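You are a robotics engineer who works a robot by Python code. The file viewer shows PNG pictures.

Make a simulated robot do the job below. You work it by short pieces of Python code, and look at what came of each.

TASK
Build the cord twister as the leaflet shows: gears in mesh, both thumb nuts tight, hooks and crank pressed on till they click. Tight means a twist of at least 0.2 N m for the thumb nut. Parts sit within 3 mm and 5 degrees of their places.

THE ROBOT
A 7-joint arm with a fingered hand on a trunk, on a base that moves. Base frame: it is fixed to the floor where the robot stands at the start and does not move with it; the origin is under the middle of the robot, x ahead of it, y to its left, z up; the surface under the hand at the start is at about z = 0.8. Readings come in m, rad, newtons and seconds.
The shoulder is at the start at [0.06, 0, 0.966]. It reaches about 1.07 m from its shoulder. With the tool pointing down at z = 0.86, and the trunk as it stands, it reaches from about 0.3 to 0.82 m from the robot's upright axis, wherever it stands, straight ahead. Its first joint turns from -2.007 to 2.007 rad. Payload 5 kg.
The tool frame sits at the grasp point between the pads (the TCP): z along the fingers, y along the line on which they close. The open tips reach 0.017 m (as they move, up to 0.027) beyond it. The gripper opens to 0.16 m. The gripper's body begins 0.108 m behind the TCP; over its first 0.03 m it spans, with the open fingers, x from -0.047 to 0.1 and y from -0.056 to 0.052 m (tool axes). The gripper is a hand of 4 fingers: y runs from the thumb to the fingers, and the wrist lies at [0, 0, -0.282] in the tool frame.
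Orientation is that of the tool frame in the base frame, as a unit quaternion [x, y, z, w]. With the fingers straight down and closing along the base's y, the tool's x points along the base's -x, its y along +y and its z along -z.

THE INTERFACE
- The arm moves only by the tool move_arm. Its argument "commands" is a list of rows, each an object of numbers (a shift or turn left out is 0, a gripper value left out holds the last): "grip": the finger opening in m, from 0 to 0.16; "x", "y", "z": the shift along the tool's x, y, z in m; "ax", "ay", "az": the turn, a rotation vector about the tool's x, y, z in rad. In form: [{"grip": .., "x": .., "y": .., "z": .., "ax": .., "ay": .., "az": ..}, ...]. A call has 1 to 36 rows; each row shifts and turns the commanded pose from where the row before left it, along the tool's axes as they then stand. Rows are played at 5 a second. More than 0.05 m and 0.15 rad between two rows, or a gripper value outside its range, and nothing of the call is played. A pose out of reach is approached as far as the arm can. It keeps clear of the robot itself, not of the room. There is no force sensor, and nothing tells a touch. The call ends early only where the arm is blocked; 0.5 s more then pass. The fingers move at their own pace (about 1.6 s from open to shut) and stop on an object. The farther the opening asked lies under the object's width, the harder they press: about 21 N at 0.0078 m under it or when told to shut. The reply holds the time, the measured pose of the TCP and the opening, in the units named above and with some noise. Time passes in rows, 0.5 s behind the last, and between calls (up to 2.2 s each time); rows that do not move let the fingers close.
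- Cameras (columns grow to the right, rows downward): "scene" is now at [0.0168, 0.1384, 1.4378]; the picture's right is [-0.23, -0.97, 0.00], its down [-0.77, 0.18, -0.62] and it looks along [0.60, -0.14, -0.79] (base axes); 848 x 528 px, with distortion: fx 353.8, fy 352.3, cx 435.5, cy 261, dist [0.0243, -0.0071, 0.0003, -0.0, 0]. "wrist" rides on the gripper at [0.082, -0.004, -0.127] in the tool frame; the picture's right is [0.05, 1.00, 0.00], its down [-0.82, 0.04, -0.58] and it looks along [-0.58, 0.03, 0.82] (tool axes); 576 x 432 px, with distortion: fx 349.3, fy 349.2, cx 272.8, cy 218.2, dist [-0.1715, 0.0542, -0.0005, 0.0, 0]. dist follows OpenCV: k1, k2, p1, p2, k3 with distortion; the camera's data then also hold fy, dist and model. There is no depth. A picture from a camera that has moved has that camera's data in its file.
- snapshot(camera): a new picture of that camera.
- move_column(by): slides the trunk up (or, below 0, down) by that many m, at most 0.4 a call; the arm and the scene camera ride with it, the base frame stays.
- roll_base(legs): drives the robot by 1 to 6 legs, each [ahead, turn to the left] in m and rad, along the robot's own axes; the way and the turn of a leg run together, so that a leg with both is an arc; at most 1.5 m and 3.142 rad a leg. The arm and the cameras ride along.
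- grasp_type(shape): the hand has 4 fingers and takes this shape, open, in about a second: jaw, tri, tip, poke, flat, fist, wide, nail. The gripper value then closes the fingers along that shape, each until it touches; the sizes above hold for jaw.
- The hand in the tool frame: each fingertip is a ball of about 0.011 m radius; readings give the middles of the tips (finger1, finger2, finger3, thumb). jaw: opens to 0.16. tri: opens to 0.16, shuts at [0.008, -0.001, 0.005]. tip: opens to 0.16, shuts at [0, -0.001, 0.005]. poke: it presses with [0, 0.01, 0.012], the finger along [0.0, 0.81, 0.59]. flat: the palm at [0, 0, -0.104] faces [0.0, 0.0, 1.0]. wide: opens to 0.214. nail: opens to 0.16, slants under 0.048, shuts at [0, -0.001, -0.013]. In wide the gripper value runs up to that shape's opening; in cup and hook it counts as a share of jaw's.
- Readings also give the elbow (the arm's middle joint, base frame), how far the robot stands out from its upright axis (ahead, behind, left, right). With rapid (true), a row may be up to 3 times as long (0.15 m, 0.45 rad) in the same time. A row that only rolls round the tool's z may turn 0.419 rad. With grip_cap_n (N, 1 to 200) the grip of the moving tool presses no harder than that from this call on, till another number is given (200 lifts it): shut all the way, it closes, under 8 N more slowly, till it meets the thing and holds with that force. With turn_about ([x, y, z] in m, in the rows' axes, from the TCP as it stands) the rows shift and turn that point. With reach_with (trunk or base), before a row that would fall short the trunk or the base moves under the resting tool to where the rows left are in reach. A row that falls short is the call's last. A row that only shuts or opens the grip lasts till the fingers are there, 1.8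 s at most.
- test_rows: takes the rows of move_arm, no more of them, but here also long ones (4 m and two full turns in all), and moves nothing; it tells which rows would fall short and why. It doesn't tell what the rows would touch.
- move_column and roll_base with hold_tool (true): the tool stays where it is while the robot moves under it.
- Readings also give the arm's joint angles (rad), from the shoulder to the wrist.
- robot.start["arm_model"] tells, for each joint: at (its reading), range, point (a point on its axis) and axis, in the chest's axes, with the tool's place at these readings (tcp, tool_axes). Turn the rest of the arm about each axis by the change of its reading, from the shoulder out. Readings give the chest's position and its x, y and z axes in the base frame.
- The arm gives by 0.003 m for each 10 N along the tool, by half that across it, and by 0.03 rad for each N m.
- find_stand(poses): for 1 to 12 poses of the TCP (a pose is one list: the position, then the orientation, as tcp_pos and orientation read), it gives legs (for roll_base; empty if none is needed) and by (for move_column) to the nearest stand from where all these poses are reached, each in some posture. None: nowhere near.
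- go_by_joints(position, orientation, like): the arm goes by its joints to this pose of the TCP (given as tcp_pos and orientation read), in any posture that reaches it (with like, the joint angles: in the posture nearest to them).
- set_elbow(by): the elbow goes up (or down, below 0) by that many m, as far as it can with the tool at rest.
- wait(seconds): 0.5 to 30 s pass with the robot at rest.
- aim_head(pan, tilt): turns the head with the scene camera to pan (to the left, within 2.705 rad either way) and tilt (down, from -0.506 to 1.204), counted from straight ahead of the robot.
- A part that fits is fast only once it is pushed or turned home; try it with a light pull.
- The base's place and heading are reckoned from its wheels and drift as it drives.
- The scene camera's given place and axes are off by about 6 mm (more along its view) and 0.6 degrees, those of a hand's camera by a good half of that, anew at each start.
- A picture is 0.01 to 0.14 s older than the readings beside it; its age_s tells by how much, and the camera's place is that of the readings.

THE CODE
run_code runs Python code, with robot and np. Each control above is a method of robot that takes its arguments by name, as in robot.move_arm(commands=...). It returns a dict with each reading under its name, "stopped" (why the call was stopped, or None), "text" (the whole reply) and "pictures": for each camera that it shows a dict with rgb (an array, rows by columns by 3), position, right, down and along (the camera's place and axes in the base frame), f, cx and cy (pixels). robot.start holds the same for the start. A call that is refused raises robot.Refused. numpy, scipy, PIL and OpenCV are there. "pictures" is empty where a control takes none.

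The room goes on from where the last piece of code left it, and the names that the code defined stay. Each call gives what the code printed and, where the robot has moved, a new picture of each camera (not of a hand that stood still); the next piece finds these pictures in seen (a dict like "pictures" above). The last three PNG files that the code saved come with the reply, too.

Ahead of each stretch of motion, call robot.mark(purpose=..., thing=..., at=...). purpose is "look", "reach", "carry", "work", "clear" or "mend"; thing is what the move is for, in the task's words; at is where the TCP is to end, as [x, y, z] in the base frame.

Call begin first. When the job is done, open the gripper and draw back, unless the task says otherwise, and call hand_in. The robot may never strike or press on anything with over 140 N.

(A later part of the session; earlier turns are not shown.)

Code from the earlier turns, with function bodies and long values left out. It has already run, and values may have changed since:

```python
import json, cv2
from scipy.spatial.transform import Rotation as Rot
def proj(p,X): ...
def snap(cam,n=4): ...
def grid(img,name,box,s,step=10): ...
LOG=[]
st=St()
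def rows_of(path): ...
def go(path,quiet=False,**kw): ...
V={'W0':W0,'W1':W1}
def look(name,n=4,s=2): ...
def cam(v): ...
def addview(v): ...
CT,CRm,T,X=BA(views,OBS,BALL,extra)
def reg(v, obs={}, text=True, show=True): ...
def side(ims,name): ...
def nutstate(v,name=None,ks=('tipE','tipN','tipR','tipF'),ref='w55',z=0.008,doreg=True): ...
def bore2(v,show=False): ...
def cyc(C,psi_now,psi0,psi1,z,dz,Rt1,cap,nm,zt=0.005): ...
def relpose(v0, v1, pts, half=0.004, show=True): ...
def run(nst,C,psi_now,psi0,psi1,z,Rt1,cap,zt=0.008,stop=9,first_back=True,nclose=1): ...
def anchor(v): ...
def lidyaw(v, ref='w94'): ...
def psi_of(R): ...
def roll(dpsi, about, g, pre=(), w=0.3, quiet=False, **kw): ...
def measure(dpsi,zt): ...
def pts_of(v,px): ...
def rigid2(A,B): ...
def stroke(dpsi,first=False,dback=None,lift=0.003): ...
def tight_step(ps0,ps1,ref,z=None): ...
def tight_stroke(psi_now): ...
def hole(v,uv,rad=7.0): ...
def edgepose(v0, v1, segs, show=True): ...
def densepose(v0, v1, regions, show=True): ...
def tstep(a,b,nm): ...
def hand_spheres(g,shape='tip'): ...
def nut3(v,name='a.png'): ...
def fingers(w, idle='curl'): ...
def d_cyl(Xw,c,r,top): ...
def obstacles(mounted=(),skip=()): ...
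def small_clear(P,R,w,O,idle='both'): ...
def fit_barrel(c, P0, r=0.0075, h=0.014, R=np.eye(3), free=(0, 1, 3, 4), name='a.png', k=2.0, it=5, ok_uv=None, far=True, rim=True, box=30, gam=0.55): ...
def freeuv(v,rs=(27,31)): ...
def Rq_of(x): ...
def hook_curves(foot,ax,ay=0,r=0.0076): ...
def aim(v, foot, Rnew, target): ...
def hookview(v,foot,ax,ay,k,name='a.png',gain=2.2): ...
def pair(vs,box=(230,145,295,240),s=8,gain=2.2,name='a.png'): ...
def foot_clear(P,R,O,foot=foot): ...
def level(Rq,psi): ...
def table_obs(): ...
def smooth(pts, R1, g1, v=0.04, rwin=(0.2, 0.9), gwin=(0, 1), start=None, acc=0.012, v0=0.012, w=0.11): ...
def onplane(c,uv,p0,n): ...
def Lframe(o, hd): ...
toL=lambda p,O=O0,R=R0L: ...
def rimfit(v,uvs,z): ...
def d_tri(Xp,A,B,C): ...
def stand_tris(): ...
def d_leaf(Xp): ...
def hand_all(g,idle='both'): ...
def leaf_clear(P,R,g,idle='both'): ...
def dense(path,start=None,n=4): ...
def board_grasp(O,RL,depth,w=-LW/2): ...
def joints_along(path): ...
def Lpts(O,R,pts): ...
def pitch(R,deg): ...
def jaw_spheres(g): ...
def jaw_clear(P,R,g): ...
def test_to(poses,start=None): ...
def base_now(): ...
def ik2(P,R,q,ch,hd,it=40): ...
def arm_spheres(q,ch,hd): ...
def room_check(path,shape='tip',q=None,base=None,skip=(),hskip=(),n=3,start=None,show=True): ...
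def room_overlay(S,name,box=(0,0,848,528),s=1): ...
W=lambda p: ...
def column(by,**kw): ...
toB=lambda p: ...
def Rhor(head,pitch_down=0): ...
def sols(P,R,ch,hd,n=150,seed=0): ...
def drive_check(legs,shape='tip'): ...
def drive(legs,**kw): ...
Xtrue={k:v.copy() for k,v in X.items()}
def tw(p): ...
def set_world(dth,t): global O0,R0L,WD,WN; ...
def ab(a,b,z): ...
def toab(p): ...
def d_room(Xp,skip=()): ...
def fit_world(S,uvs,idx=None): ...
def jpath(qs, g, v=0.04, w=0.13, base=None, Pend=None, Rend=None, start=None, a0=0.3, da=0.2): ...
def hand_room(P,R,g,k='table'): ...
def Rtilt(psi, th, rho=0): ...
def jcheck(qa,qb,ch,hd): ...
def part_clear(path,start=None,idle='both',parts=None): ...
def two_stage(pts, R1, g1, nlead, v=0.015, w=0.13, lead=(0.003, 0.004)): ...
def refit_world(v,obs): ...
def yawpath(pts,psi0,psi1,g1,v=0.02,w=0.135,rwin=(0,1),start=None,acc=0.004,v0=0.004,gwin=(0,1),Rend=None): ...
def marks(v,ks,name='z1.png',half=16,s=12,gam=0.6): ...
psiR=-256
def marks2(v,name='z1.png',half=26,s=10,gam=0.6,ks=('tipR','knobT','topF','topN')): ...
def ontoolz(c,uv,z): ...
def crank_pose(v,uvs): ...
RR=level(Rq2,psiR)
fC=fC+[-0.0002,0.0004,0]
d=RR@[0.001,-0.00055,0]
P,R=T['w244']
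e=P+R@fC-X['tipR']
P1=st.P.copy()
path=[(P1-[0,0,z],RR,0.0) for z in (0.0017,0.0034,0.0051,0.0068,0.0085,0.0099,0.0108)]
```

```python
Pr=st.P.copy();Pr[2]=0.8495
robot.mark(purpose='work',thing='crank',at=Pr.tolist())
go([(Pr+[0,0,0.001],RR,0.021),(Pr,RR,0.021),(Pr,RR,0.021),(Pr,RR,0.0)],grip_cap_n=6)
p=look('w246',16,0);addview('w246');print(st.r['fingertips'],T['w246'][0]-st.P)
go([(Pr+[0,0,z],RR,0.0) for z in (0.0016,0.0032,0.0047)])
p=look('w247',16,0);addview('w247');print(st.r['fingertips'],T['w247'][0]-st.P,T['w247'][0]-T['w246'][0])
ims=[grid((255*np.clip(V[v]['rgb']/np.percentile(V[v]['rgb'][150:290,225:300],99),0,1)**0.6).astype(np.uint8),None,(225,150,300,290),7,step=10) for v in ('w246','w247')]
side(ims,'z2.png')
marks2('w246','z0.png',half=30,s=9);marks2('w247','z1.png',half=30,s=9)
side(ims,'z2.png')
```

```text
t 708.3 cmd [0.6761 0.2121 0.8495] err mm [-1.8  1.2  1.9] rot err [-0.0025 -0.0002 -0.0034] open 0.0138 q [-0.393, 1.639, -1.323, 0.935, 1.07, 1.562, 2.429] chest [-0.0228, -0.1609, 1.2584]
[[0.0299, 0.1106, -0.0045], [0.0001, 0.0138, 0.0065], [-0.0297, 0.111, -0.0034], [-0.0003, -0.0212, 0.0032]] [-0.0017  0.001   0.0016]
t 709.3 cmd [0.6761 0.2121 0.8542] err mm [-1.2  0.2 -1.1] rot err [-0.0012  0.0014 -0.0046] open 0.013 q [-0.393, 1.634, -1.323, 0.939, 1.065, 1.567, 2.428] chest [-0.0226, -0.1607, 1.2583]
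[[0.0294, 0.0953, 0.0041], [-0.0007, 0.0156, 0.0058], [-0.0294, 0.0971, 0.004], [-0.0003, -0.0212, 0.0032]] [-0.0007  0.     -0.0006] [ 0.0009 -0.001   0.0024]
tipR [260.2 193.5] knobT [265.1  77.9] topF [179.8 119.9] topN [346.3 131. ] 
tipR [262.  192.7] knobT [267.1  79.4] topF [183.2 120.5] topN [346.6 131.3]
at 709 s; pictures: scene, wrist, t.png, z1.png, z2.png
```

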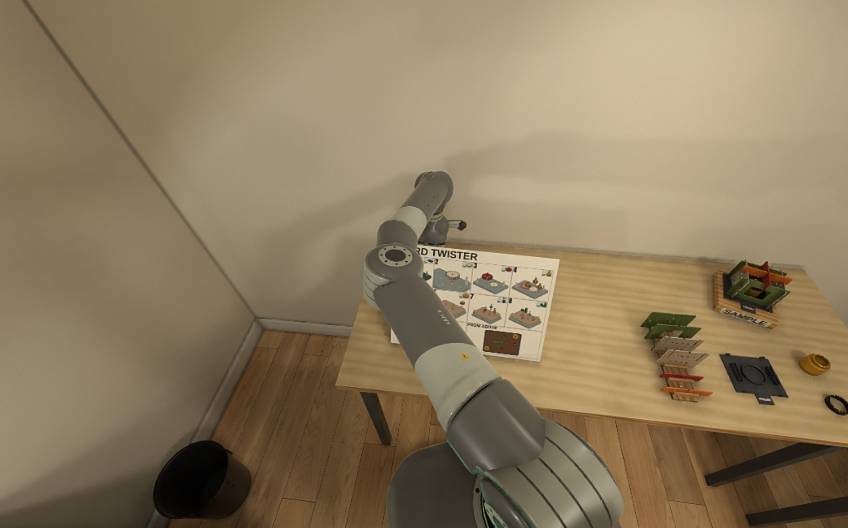

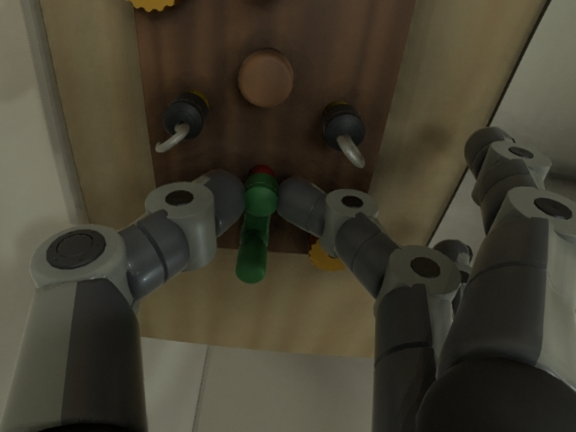

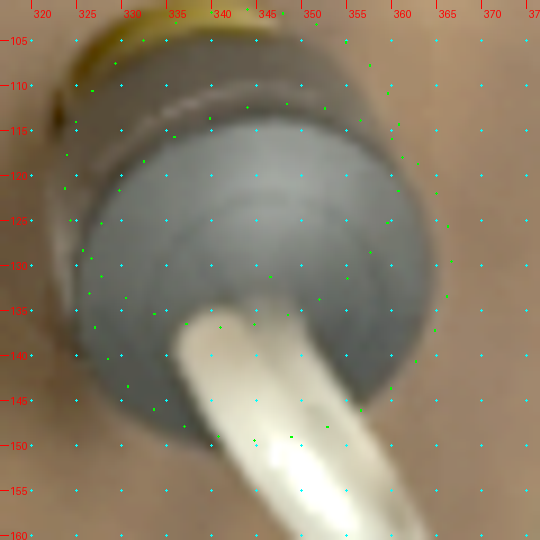

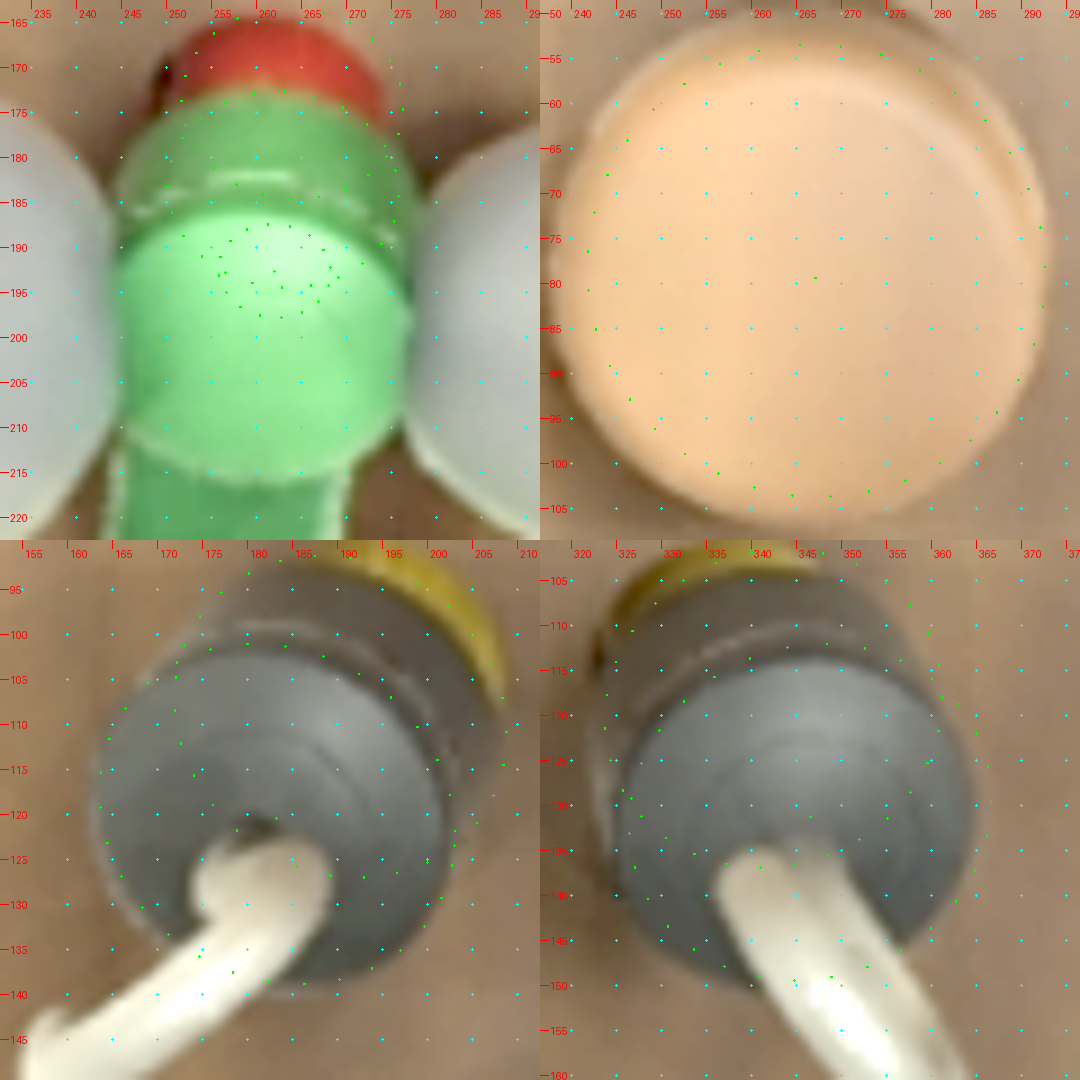

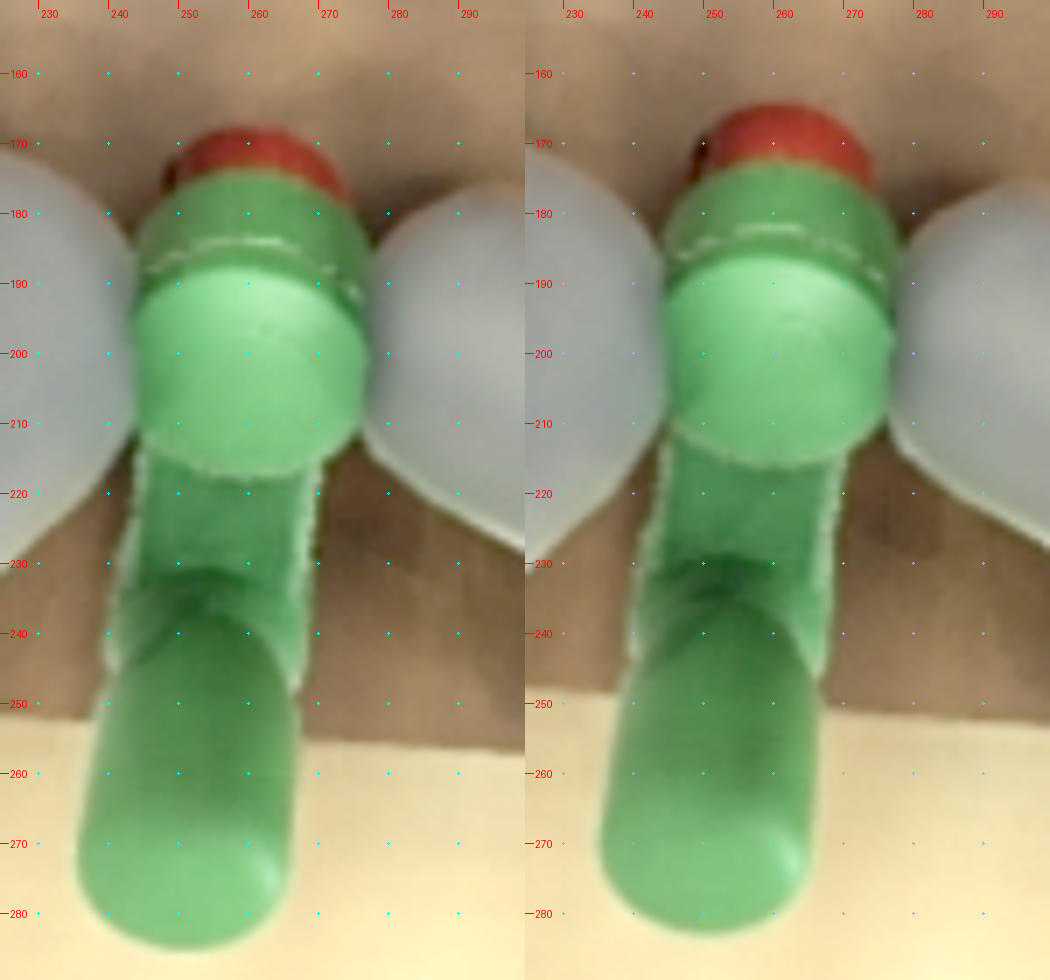

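```python
from IPython.display import display if False else None
```

```text
Traceback (most recent call last):
  File "code347", line 1
    from IPython.display import display if False else None
                                        ^^
SyntaxError: invalid syntax
at 709 s; pictures: none, as the robot has not moved
```

```python
def shift(v0,v1,uv,h=22):
    a=cv2.cvtColor(V[v0]['rgb'],cv2.COLOR_RGB2GRAY).astype(np.float32);b=cv2.cvtColor(V[v1]['rgb'],cv2.COLOR_RGB2GRAY).astype(np.float32)
    u=np.round(uv).astype(int);t=a[u[1]-h:u[1]+h,u[0]-h:u[0]+h];W=np.array([[1,0,u[0]-h],[0,1,u[1]-h]],np.float32)
    cc,W=cv2.findTransformECC(t,b,W,cv2.MOTION_AFFINE,(3,200,1e-6),None,3);return W@np.r_[np.array(uv)-u+h,1]
base={'knobT':(265.6,79.4),'topF':(181.8,121.0),'topN':(344.7,132.2)}
for v in ('w244','w245','w246','w247'):
    obs={k:shift('w247',v,uv,30 if k=='knobT' else 22) for k,uv in base.items()};print(v,{k:np.round(o,1) for k,o in obs.items()});reg(v,obs,text=False)
print([np.round(T[v][0][2],4) for v in ('w244','w245','w246','w247')])
```

```text
w244 {'knobT': array([266.7,  75.2]), 'topF': array([185.2, 115.5]), 'topN': array([343.5, 126.4])}
reg ['knobT', 'topF', 'topN'] shift mm [ 0.64  0.74  0.32 -0.07 -0.29  1.07] res [-0.2  0.2 -0.   0.1  0.2 -0.3] pose-cmd [-1.21 -0.01  0.81]
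w245 {'knobT': array([268.1,  79.6]), 'topF': array([184.4, 120.5]), 'topN': array([346.7, 132.4])}
reg ['knobT', 'topF', 'topN'] shift mm [ 0.41 -0.3   0.08 -0.12 -0.2   0.65] res [-0.1  0.4 -0.1 -0.1  0.2 -0.3] pose-cmd [-0.52 -0.25  7.12]
w246 {'knobT': array([264.7,  82. ]), 'topF': array([179.3, 124.5]), 'topN': array([345.5, 135.8])}
reg ['knobT', 'topF', 'topN'] shift mm [ 0.24 -1.43 -0.85 -0.1  -0.03  0.27] res [-0.1  0.6 -0.  -0.3  0.2 -0.3] pose-cmd [-1.43 -0.43  0.79]
w247 {'knobT': array([265.6,  79.4]), 'topF': array([181.8, 121. ]), 'topN': array([344.7, 132.2])}
reg ['knobT', 'topF', 'topN'] shift mm [-0.55 -0.37 -0.01 -0.14 -0.2   0.63] res [-0.1  0.5 -0.1 -0.1  0.3 -0.4] pose-cmd [-1.28 -0.32 -0.64]
[np.float64(0.8585), np.float64(0.854), np.float64(0.8503), np.float64(0.8536)]
at 709 s; pictures: none, as the robot has not moved
```

```python
Ps=st.P-[0,0,0.0027]
up=yawpath([Ps+[0,0,0.05],ab(0.727,0.058,0.965)],psiR,psiR+3,0.026,v=0.022,start=(Ps,RR,0.026),acc=0.005,v0=0.004,rwin=(0.4,1))
print(len(up));m,_=room_check(up,'tip',hskip=('twister',),start=(Ps,RR,0.026))
O=obstacles(('E','F','N'),());O['hubC']=(X['tipR'],0.0078,0.849);hx=RR[:,0]*[1,1,0];O['handle']=(X['tipR']-0.026*hx,0.007,0.87)
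print([(round(d*1e3,1),k) for d,k in (small_clear(P,R,0.026,O) for P,R,g in up)])
if m>0.018:
    robot.mark(purpose='clear',thing='crank',at=up[-1][0].tolist())
    go([(Ps,RR,0.0),(Ps,RR,0.026)],grip_cap_n=200)
    p=look('w248',12,0);addview('w248');print(st.r['fingertips'])
    if st.r['opening']>0.022:
        go(up)
        p=look('w249',16,2);addview('w249')
```

```text
10
{'hand-leaf': (21, 0), 'hand-table': (32, 0), 'arm-leaf': (33, 0), 'hand-wall': (38, 9), 'arm-wall': (45, 9), 'hand-legBL': (144, 0)} 
 q end [-0.35  1.51 -1.39  0.84  0.84  1.78  2.35] min [-0.41  1.51 -1.39  0.84  0.84  1.56  2.35] max [-0.35  1.64 -1.32  0.96  1.07  1.78  2.42] elbow [0.3  0.15 1.28]
[(np.float64(4.6), 'hubC'), (np.float64(6.9), 'hubC'), (np.float64(14.5), 'wireF'), (np.float64(17.6), 'wireF'), (np.float64(23.2), 'wireN'), (np.float64(35.1), 'wireN'), (np.float64(42.7), 'leaf'), (np.float64(41.5), 'wall'), (np.float64(39.4), 'wall'), (np.float64(38.4), 'wall')]
t 711.0 cmd [0.6761 0.2121 0.8515] err mm [-0.3 -0.4 -0.5] rot err [-0.0012  0.0014 -0.0046] open 0.0262 q [-0.391, 1.637, -1.321, 0.935, 1.066, 1.564, 2.429] chest [-0.0228, -0.1608, 1.2584]
[[0.0297, 0.124, -0.014], [0.0001, 0.0231, 0.0057], [-0.0293, 0.1241, -0.0136], [0.0, -0.0262, 0.0039]]
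t 713.5 cmd [0.6916 0.2081 0.965 ] err mm [0.2 0.8 0.7] rot err [ 0.0036  0.0048 -0.0001] open 0.0262 q [-0.337, 1.518, -1.398, 0.827, 0.86, 1.789, 2.353] chest [-0.0236, -0.1602, 1.2645]
at 713 s; pictures: scene, wrist, w249.png
```

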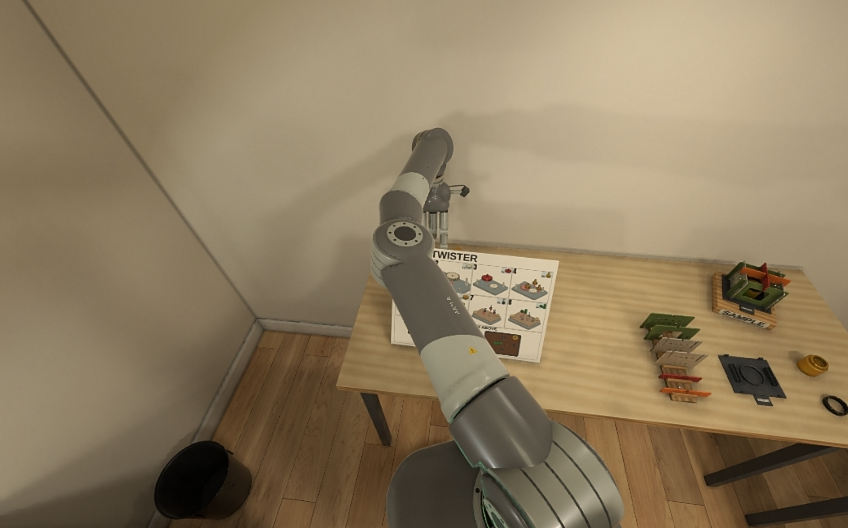

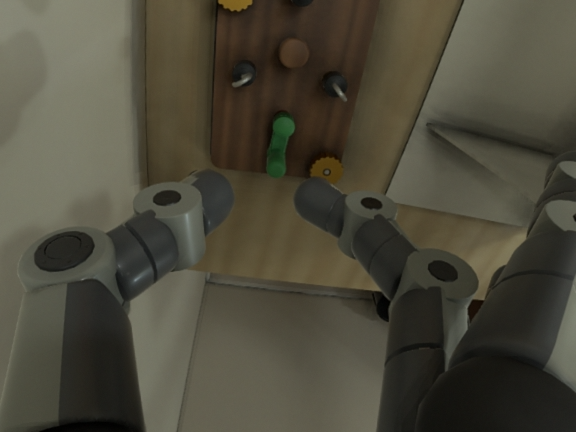

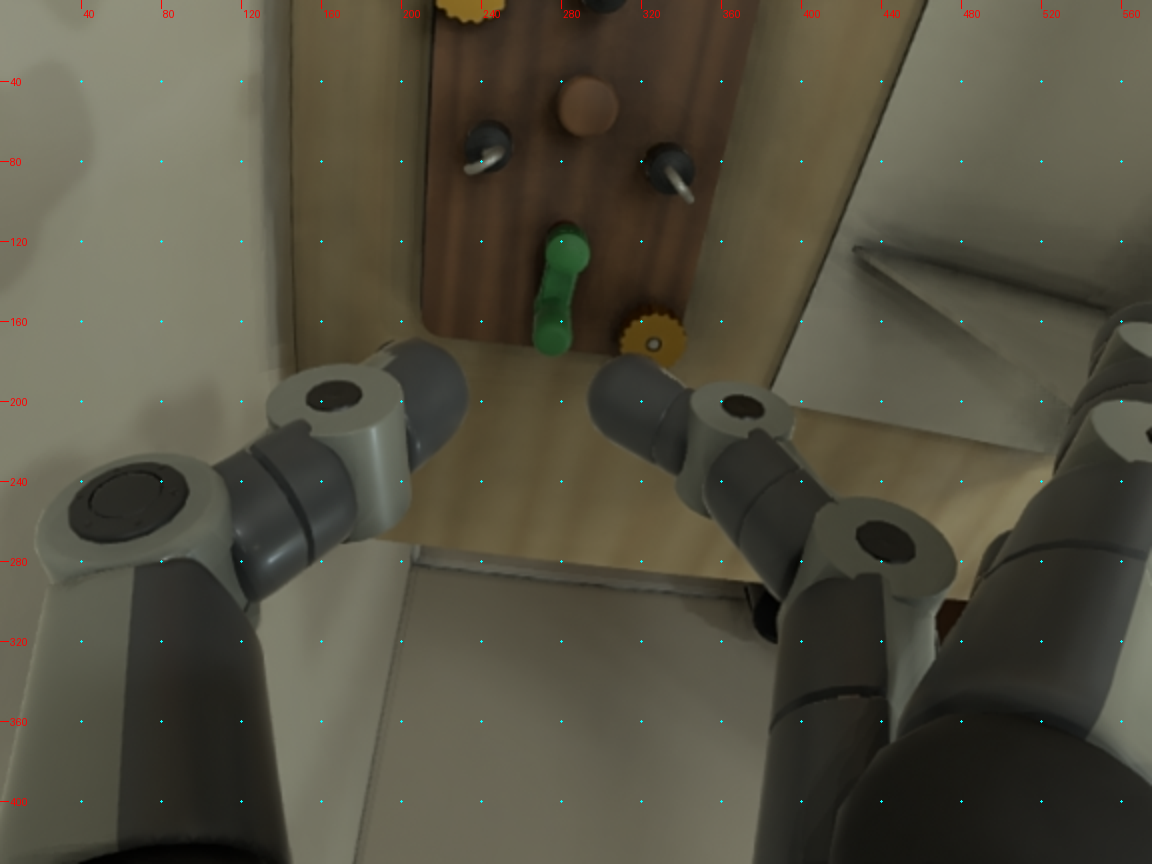

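```python
reg('w248',{k:shift('w247','w248',uv,30 if k=='knobT' else 22) for k,uv in base.items()},text=False)
P,R=T['w248'];fS=R.T@(X['tipR']-[0,0,0.0075]-P);tl=np.degrees(Rot.align_vectors([R.T@[0,0,-1]],[[0,0,1]])[0].as_rotvec())
hookview('w248',fS,tl[0],tl[1],'R',gain=2.6)
Pe=ab(0.60,-0.06,1.185)
out=yawpath([ab(0.732,0.04,1.04),ab(0.70,-0.005,1.135),Pe],psiR+3,psiR+15,0.10,v=0.03,acc=0.005,v0=0.005,gwin=(0.5,1))
print(len(out));m,_=room_check(out,'tip',hskip=('twister',));print([round(leaf_clear(P,R,g)*1e3) for P,R,g in out])
tr=robot.test_rows(commands=rows_of(out))['text'];print(tr)
```

```text
reg ['knobT', 'topF', 'topN'] shift mm [ 0.14 -0.    0.56 -0.26 -0.17  0.54] res [-0.2  0.7 -0.1 -0.2  0.4 -0.3] pose-cmd [-1.05 -0.06  0.35]
foot - tip mm [ 0.   0.  -7.5] hook axis in world deg [-0.  0.]
16
{'hand-leaf': (27, 6), 'hand-wall': (33, 4), 'arm-wall': (40, 4), 'arm-leaf': (128, 0), 'hand-table': (147, 0)} 
 q end [-0.59  1.06 -1.5   1.48  0.45  1.89  1.71] min [-0.59  1.06 -1.5   0.82  0.45  1.78  1.71] max [-0.31  1.52 -1.4   1.48  0.86  1.99  2.35] elbow [0.21 0.16 1.45]
[50, 46, 41, 33, 28, 29, 31, 45, 56, 64, 75, 83, 86, 89, 93, 95]
every row is in reach
fingertips at the last pose, as now bent (base frame): [[0.494, -0.018, 1.199], [0.568, 0.057, 1.179], [0.464, 0.034, 1.2], [0.611, 0.081, 1.181]]
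at 713 s; pictures: scene, wrist, a.png
```

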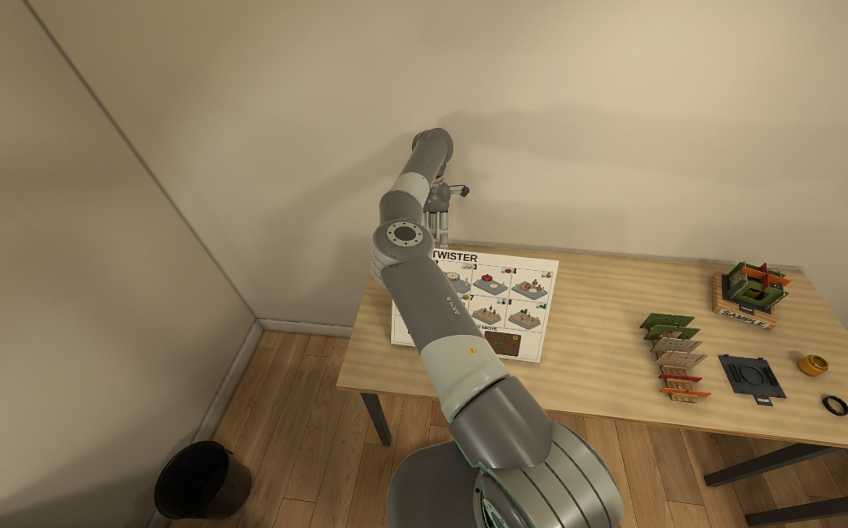

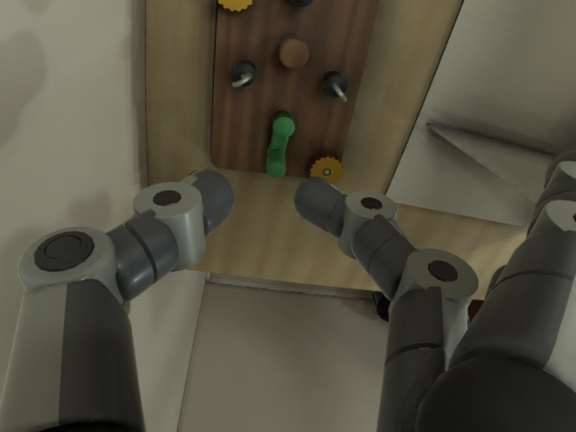

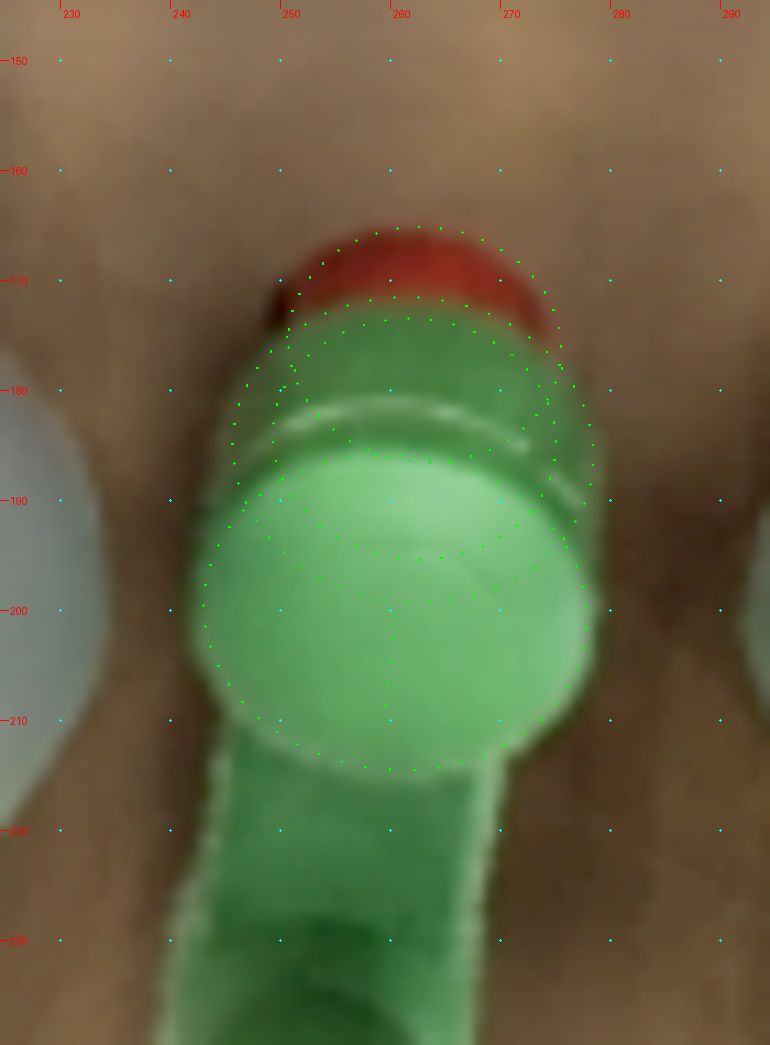

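```python
robot.mark(purpose='clear',thing='cord twister',at=Pe.tolist())
go(out)
p=look('w250',16,2);addview('w250');c=cam('w250')
u=proj(c,X['pinC']).astype(int);im=(255*np.clip(p['rgb']/200.,0,1)**0.7).astype(np.uint8)
grid(im,'z1.png',(max(u[0]-90,0),max(u[1]-80,0),u[0]+90,u[1]+90),6,step=20)
S23=snap('scene',6);room_overlay(S23,'a.png',s=2)
```

```text
t 717.1 cmd [0.5894 0.0681 1.185 ] err mm [ 0.3 -0.3 -0.4] rot err [ 0.0017 -0.001  -0.0014] open 0.0983 q [-0.593, 1.061, -1.517, 1.478, 0.449, 1.908, 1.695] chest [-0.0242, -0.1598, 1.2621]
at 717 s; pictures: scene, wrist, w250.png, z1.png, a.png
```

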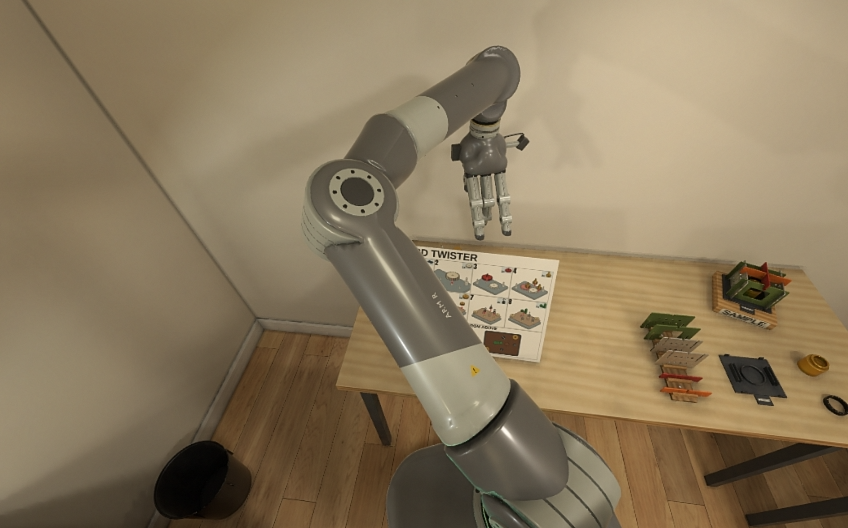

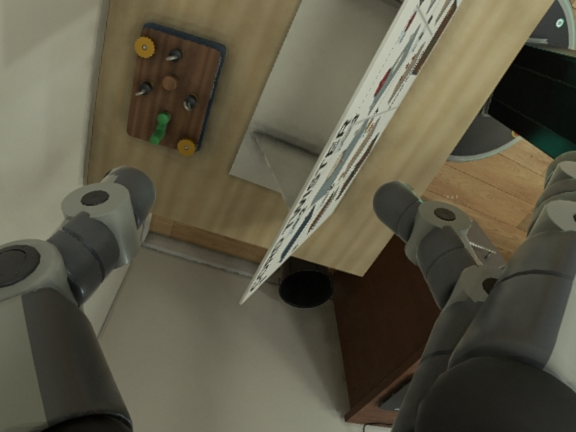

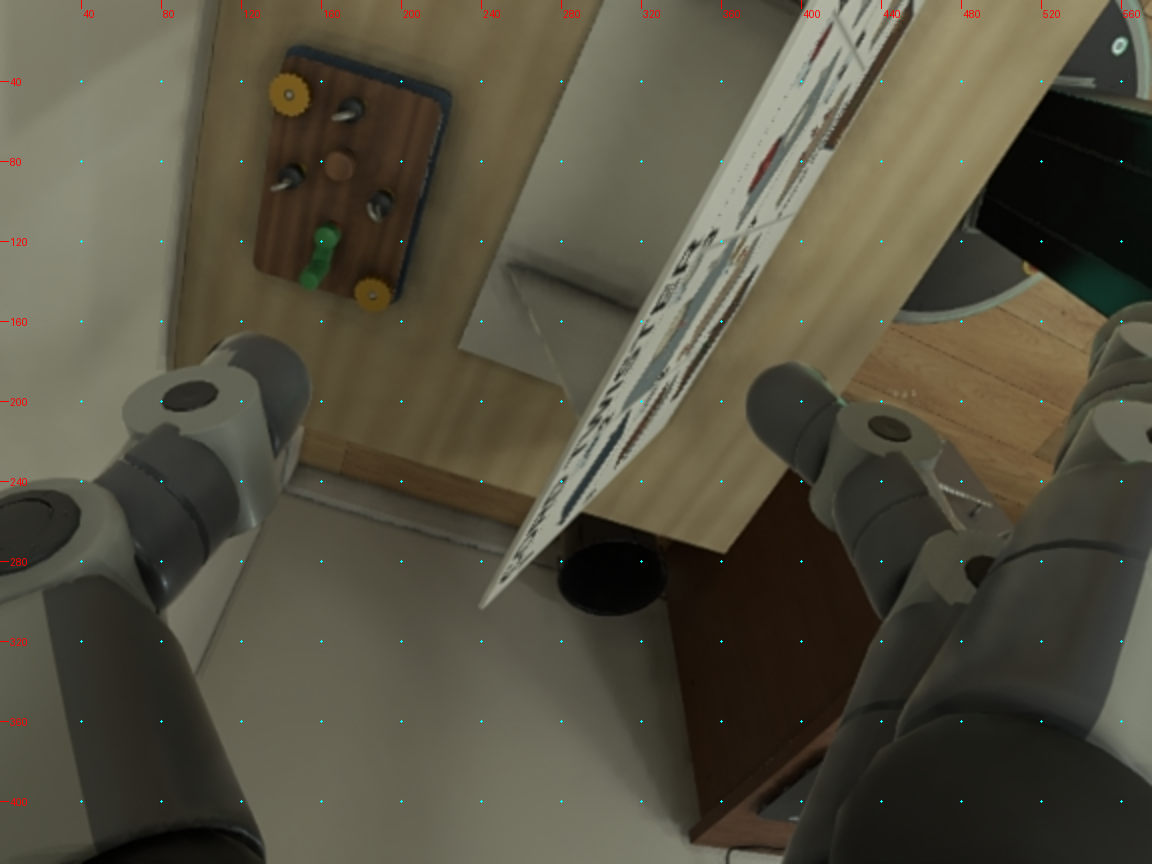

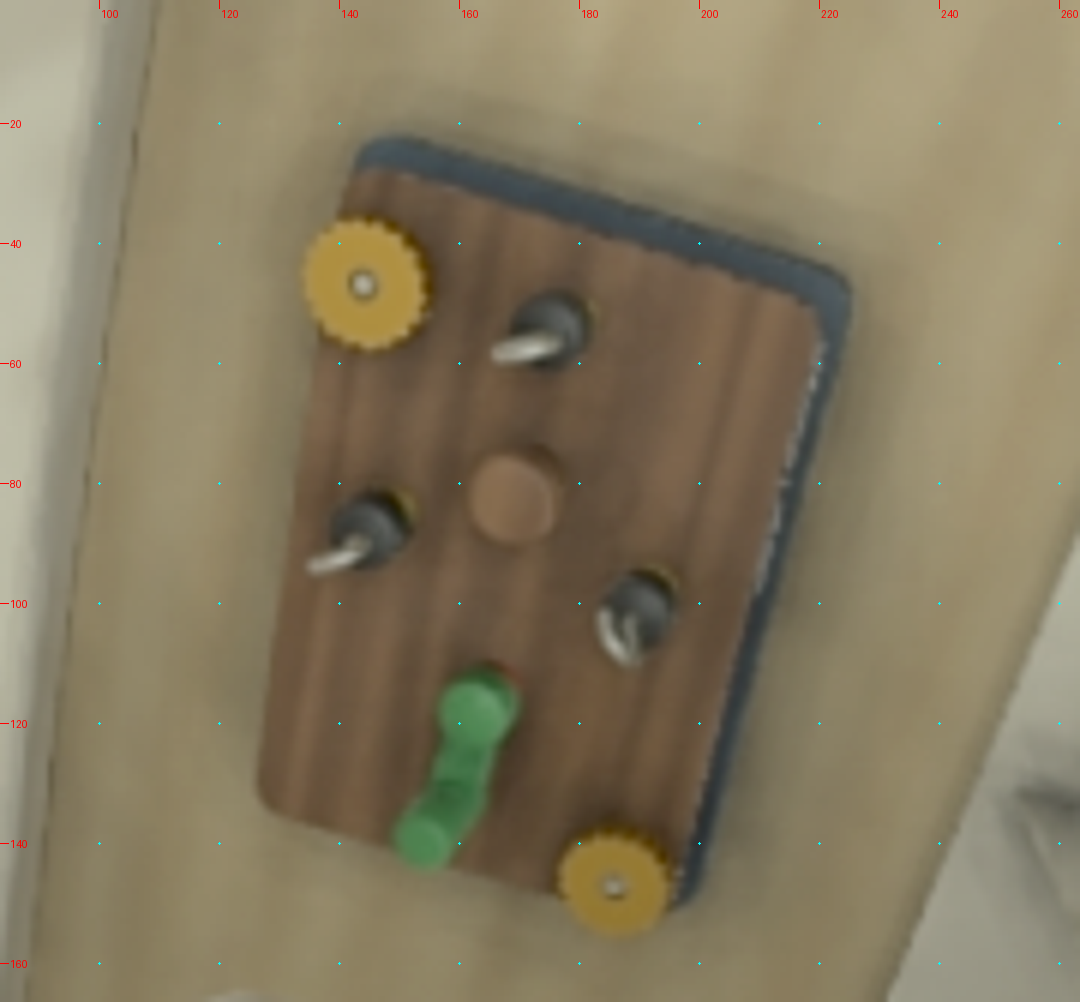

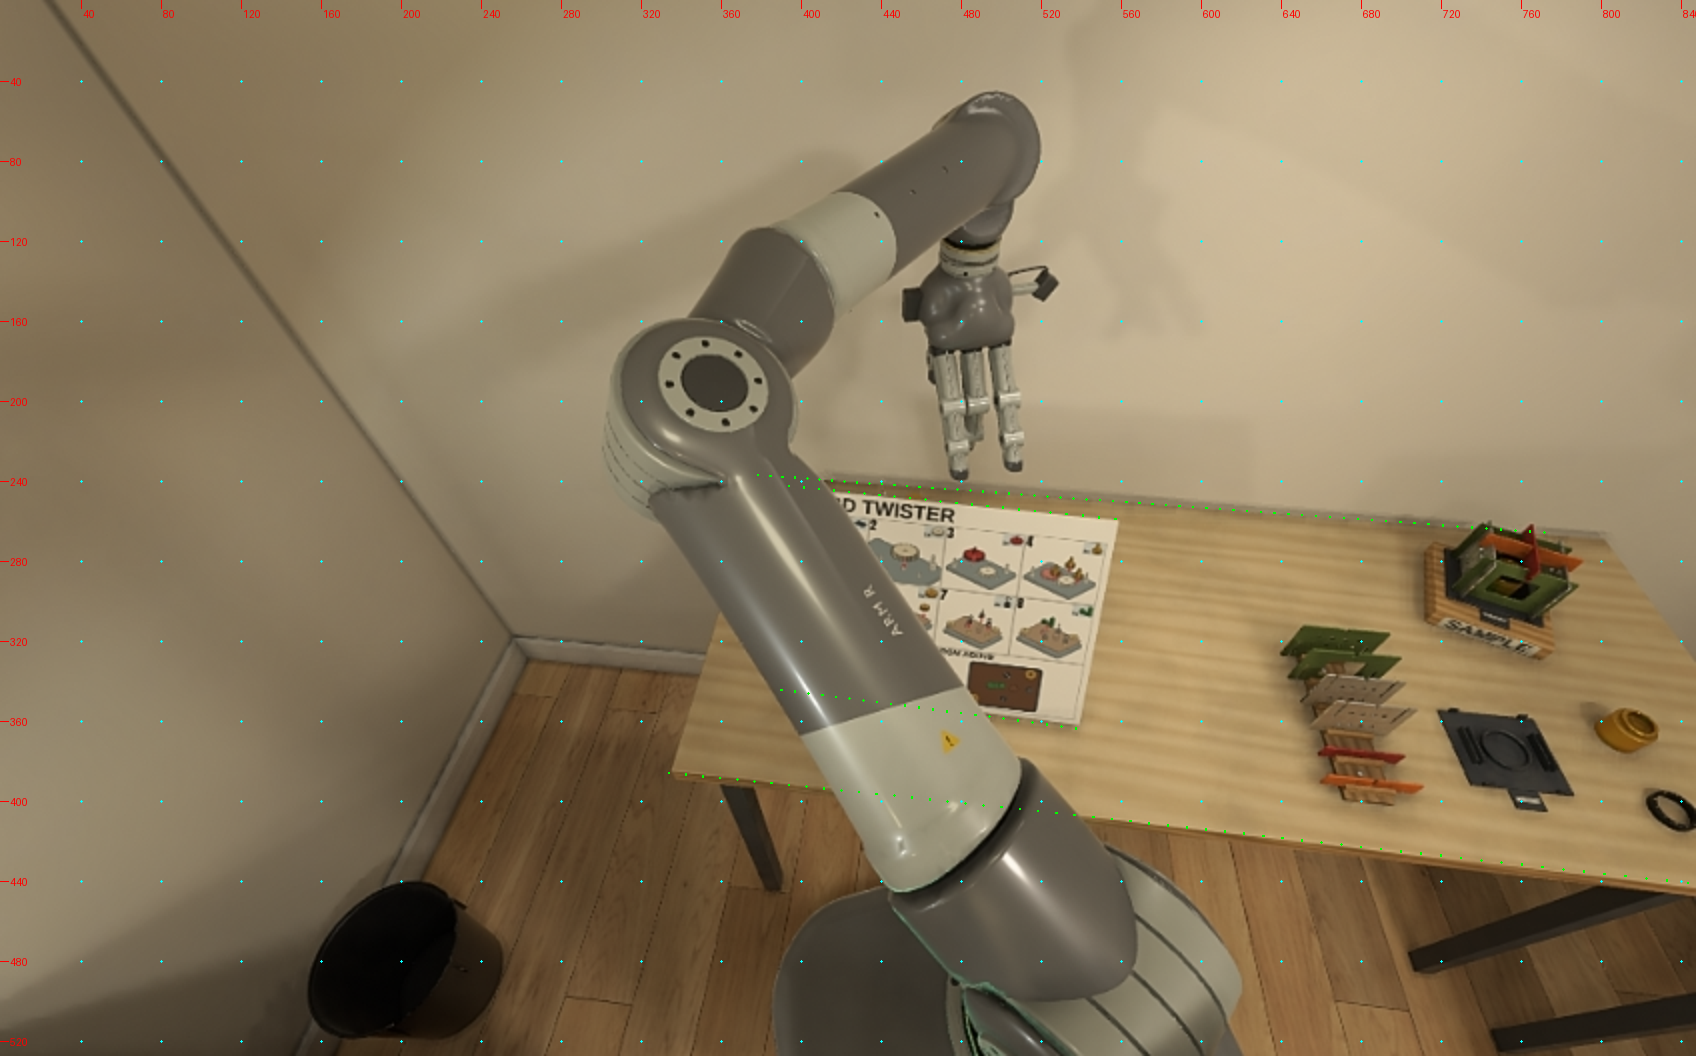

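```python
sF,sN=Xtrue['studF'],Xtrue['studN']
for i,(P,R,r) in enumerate(LOG):
    if 200<r['t']<470 and P[2]<0.865 and P[0]>0.6:
        Rm=Rot.from_quat(r['orientation']).as_matrix();e=Rot.from_matrix(Rm@R.T).as_rotvec();psi=np.degrees(np.arctan2(R[1,1],R[0,1]))-90
        print(i,r['t'],r.get('shape'),np.round(P,3),'psi %.0f q7 %.2f'%(psi,r['joint angles'][6]),'dz %.1f'%((r['tcp_pos'][2]-P[2])*1e3),'yaw lag %.3f'%e[2],'open',r['opening'],r['stopped'] or '')
```

```text
06 256.5 tip [0.728 0.134 0.848] psi -146 q7 0.59 dz 0.9 yaw lag 0.005 open 0.0326 
107 259.7 tip [0.727 0.135 0.848] psi -223 q7 1.87 dz 0.3 yaw lag -0.007 open 0.0226 
108 263.2 tip [0.728 0.134 0.848] psi -146 q7 0.61 dz 0.8 yaw lag 0.003 open 0.0334 
109 266.2 tip [0.727 0.135 0.848] psi -221 q7 1.84 dz 1.1 yaw lag 0.001 open 0.0228 
110 269.4 tip [0.728 0.134 0.848] psi -146 q7 0.60 dz 1.4 yaw lag -0.001 open 0.0342 
111 272.6 tip [0.727 0.135 0.848] psi -221 q7 1.83 dz 1.2 yaw lag -0.001 open 0.024 
112 275.8 tip [0.728 0.134 0.848] psi -146 q7 0.60 dz -0.7 yaw lag 0.005 open 0.0346 
113 279.0 tip [0.727 0.135 0.848] psi -221 q7 1.82 dz 0.6 yaw lag 0.004 open 0.0233 
114 282.1 tip [0.728 0.134 0.848] psi -146 q7 0.60 dz 0.9 yaw lag 0.005 open 0.0347 
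115 284.2 tip [0.728 0.134 0.848] psi -146 q7 0.60 dz -0.3 yaw lag 0.001 open 0.0228 
116 285.0 tip [0.728 0.134 0.848] psi -154 q7 0.73 dz 0.0 yaw lag 0.006 open 0.0227 
117 285.8 tip [0.728 0.134 0.848] psi -162 q7 0.87 dz 0.9 yaw lag 0.006 open 0.0227 
118 286.7 tip [0.728 0.134 0.848] psi -170 q7 1.00 dz 6.7 yaw lag 0.002 open 0.0184 
119 294.3 tip [0.73  0.135 0.858] psi 10 q7 -1.81 dz 1.3 yaw lag -0.000 open 0.0357 
120 294.7 tip [0.73  0.135 0.856] psi 10 q7 -1.80 dz -0.3 yaw lag -0.000 open 0.0357 
121 295.8 tip [0.731 0.135 0.846] psi 10 q7 -1.79 dz -0.7 yaw lag -0.000 open 0.0313 
122 297.5 tip [0.731 0.135 0.846] psi 10 q7 -1.80 dz 0.3 yaw lag 0.002 open 0.0203 
123 298.3 tip [0.731 0.135 0.846] psi 2 q7 -1.68 dz 0.3 yaw lag 0.011 open 0.0203 
124 299.1 tip [0.731 0.135 0.846] psi -6 q7 -1.55 dz 0.4 yaw lag 0.013 open 0.0204 
125 300.0 tip [0.731 0.135 0.846] psi -12 q7 -1.43 dz 0.0 yaw lag 0.003 open 0.0199 
126 301.5 tip [0.731 0.135 0.846] psi -12 q7 -1.43 dz 0.7 yaw lag 0.001 open 0.0399 
132 317.9 tip [0.62  0.231 0.857] psi -268 q7 -2.69 dz 0.1 yaw lag -0.001 open 0.0256 
133 318.8 tip [0.619 0.23  0.853] psi -268 q7 -2.69 dz 0.2 yaw lag -0.001 open 0.0256 
134 322.8 tip [0.622 0.231 0.85 ] psi -86 q7 0.04 dz 0.8 yaw lag -0.008 open 0.0251 
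135 326.3 tip [0.619 0.23  0.848] psi -268 q7 -2.68 dz 0.5 yaw lag 0.005 open 0.0341 
136 329.9 tip [0.622 0.231 0.848] psi -86 q7 0.04 dz 0.4 yaw lag 0.001 open 0.0227 
137 333.4 tip [0.619 0.23  0.848] psi -268 q7 -2.68 dz -0.6 yaw lag 0.009 open 0.0341 
138 337.1 tip [0.622 0.231 0.848] psi -86 q7 0.06 dz -0.4 yaw lag -0.000 open 0.0228 
139 340.8 tip [0.619 0.23  0.847] psi -268 q7 -2.67 dz 1.2 yaw lag -0.001 open 0.0357 
140 348.9 tip [0.622 0.231 0.847] psi -86 q7 0.06 dz -0.5 yaw lag -0.003 open 0.0176 
141 354.4 tip [0.643 0.218 0.857] psi 90 q7 -2.72 dz -0.2 yaw lag 0.004 open 0.0367 
142 355.5 tip [0.642 0.218 0.849] psi 90 q7 -2.71 dz 1.4 yaw lag 0.000 open 0.0319 
143 359.1 tip [0.645 0.219 0.849] psi -86 q7 0.01 dz -0.5 yaw lag -0.006 open 0.0219 
144 362.9 tip [0.642 0.218 0.852] psi 90 q7 -2.72 dz 0.8 yaw lag 0.003 open 0.0332 
145 366.9 tip [0.645 0.219 0.849] psi -86 q7 0.01 dz 0.9 yaw lag -0.008 open 0.0223 
146 370.8 tip [0.642 0.218 0.852] psi 90 q7 -2.71 dz 0.2 yaw lag 0.000 open 0.032 
147 374.8 tip [0.645 0.219 0.849] psi -86 q7 0.01 dz -0.6 yaw lag -0.006 open 0.0223 
148 378.7 tip [0.642 0.218 0.852] psi 90 q7 -2.72 dz 0.3 yaw lag 0.008 open 0.0325 
149 383.3 tip [0.645 0.219 0.849] psi -86 q7 0.01 dz 0.4 yaw lag 0.002 open 0.0239 
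150 385.9 tip [0.644 0.219 0.846] psi -32 q7 -0.80 dz 1.5 yaw lag 0.003 open 0.0334 
151 387.6 tip [0.644 0.219 0.846] psi -32 q7 -0.79 dz 0.1 yaw lag -0.007 open 0.0232 
152 388.4 tip [0.644 0.218 0.846] psi -42 q7 -0.64 dz 0.3 yaw lag 0.000 open 0.0232 
153 389.7 tip [0.644 0.218 0.846] psi -66 q7 -0.26 dz 0.1 yaw lag -0.003 open 0.0232 
154 391.0 tip [0.644 0.218 0.846] psi -90 q7 0.12 dz 0.2 yaw lag 0.000 open 0.023 
155 394.5 tip [0.644 0.219 0.846] psi -32 q7 -0.80 dz 1.5 yaw lag 0.001 open 0.0341 
156 396.2 tip [0.644 0.219 0.846] psi -32 q7 -0.79 dz 1.2 yaw lag -0.007 open 0.0217 
157 397.1 tip [0.644 0.219 0.846] psi -42 q7 -0.63 dz 1.1 yaw lag -0.003 open 0.0214 
158 398.0 tip [0.644 0.219 0.846] psi -54 q7 -0.45 dz 1.2 yaw lag 0.004 open 0.0219 
159 398.9 tip [0.644 0.218 0.846] psi -66 q7 -0.26 dz 1.0 yaw lag -0.001 open 0.0217 
160 399.7 tip [0.644 0.218 0.846] psi -78 q7 -0.07 dz 1.1 yaw lag -0.004 open 0.0218 
161 400.5 tip [0.644 0.218 0.846] psi -90 q7 0.11 dz 1.1 yaw lag -0.001 open 0.0217 
162 403.5 tip [0.644 0.219 0.846] psi -32 q7 -0.79 dz 0.9 yaw lag 0.001 open 0.035 
163 404.8 tip [0.644 0.219 0.846] psi -32 q7 -0.79 dz 0.2 yaw lag -0.005 open 0.0226 
164 405.7 tip [0.644 0.219 0.846] psi -42 q7 -0.63 dz 0.2 yaw lag 0.000 open 0.0217 
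165 406.6 tip [0.644 0.219 0.846] psi -54 q7 -0.45 dz 1.9 yaw lag 0.004 open 0.0217 
166 407.5 tip [0.644 0.218 0.846] psi -66 q7 -0.26 dz 1.9 yaw lag -0.001 open 0.0217 
167 408.4 tip [0.644 0.218 0.846] psi -78 q7 -0.07 dz 2.0 yaw lag -0.003 open 0.0213 
168 409.3 tip [0.644 0.218 0.846] psi -90 q7 0.12 dz 0.3 yaw lag -0.006 open 0.0214 
169 412.2 tip [0.644 0.219 0.846] psi -32 q7 -0.79 dz 0.5 yaw lag 0.001 open 0.0332 
170 413.7 tip [0.644 0.219 0.846] psi -32 q7 -0.79 dz 0.3 yaw lag -0.007 open 0.0222 
171 414.6 tip [0.644 0.219 0.846] psi -42 q7 -0.64 dz 0.2 yaw lag 0.000 open 0.0217 
172 415.4 tip [0.644 0.219 0.846] psi -54 q7 -0.44 dz 0.1 yaw lag -0.003 open 0.0217 
173 416.1 tip [0.644 0.218 0.846] psi -66 q7 -0.26 dz 0.1 yaw lag 0.002 open 0.0217 
174 416.8 tip [0.644 0.218 0.846] psi -78 q7 -0.07 dz 0.2 yaw lag 0.000 open 0.0217 
175 417.5 tip [0.644 0.218 0.846] psi -90 q7 0.11 dz 0.1 yaw lag 0.003 open 0.0217 
176 420.4 tip [0.644 0.219 0.846] psi -32 q7 -0.79 dz 0.5 yaw lag 0.003 open 0.0338 
177 422.1 tip [0.644 0.219 0.846] psi -32 q7 -0.79 dz 0.2 yaw lag -0.005 open 0.0242 
178 423.7 tip [0.644 0.219 0.846] psi -42 q7 -0.64 dz 2.0 yaw lag 0.007 open 0.0236 
179 424.5 tip [0.644 0.219 0.846] psi -48 q7 -0.54 dz 1.9 yaw lag 0.001 open 0.0234 
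180 425.2 tip [0.644 0.219 0.846] psi -54 q7 -0.45 dz 0.7 yaw lag 0.002 open 0.023 
181 427.4 tip [0.644 0.219 0.846] psi -54 q7 -0.45 dz 0.4 yaw lag 0.002 open 0.0354 
182 428.2 tip [0.643 0.22  0.846] psi -64 q7 -0.27 dz 0.5 yaw lag -0.009 open 0.0324 
183 430.1 tip [0.643 0.22  0.846] psi -64 q7 -0.28 dz 0.2 yaw lag -0.001 open 0.0222 
184 430.9 tip [0.643 0.22  0.846] psi -72 q7 -0.16 dz 0.1 yaw lag 0.007 open 0.0222 
185 433.1 tip [0.643 0.219 0.846] psi -81 q7 -0.03 dz 0.1 yaw lag 0.006 open 0.0216 
186 434.3 tip [0.641 0.219 0.846] psi -80 q7 -0.04 dz -1.5 yaw lag 0.004 open 0.0213 
187 435.4 tip [0.641 0.219 0.846] psi -90 q7 0.12 dz -0.1 yaw lag 0.007 open 0.0212 
189 442.7 tri [0.65  0.208 0.858] psi -62 q7 -0.35 dz 1.0 yaw lag -0.003 open 0.0296 
190 444.0 tri [0.65  0.207 0.846] psi -62 q7 -0.34 dz 1.4 yaw lag -0.003 open 0.0229 
191 445.9 tri [0.65  0.207 0.846] psi -62 q7 -0.34 dz 1.4 yaw lag -0.007 open 0.0106 
192 446.4 tri [0.65  0.207 0.846] psi -62 q7 -0.34 dz 1.4 yaw lag -0.007 open 0.0106 
193 447.3 tri [0.648 0.206 0.846] psi -70 q7 -0.22 dz 0.6 yaw lag 0.003 open 0.0104 
194 448.2 tri [0.646 0.205 0.846] psi -78 q7 -0.10 dz 0.0 yaw lag 0.010 open 0.0103 
195 449.8 tri [0.646 0.205 0.852] psi -78 q7 -0.09 dz 0.1 yaw lag 0.000 open 0.0291 
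196 455.3 tri [0.762 0.122 0.861] psi 18 q7 -1.91 dz 0.9 yaw lag -0.001 open 0.026 
197 456.6 tri [0.763 0.123 0.847] psi 18 q7 -1.90 dz 0.3 yaw lag -0.001 open 0.0216 
198 458.5 tri [0.763 0.123 0.847] psi 18 q7 -1.90 dz 0.8 yaw lag -0.000 open 0.013 
199 459.6 tri [0.763 0.121 0.847] psi 10 q7 -1.77 dz 3.0 yaw lag 0.006 open 0.0099 
200 460.9 tri [0.763 0.121 0.847] psi 10 q7 -1.76 dz 1.1 yaw lag 0.002 open 0.0275 
201 461.8 tri [0.762 0.123 0.845] psi 20 q7 -1.96 dz 3.0 yaw lag -0.002 open 0.027 
202 463.1 tri [0.762 0.122 0.846] psi 20 q7 -1.95 dz 0.5 yaw lag -0.003 open 0.0168 
203 464.6 tri [0.763 0.119 0.846] psi 6 q7 -1.71 dz 1.4 yaw lag 0.001 open 0.0085 
204 465.3 tri [0.763 0.119 0.848] psi 6 q7 -1.71 dz 0.5 yaw lag 0.003 open 0.0127 
205 466.2 tri [0.763 0.119 0.848] psi 6 q7 -1.71 dz 0.4 yaw lag 0.001 open 0.0288
at 717 s; pictures: none, as the robot has not moved
```

Request:
hand_in()

```text
Handed in.
```

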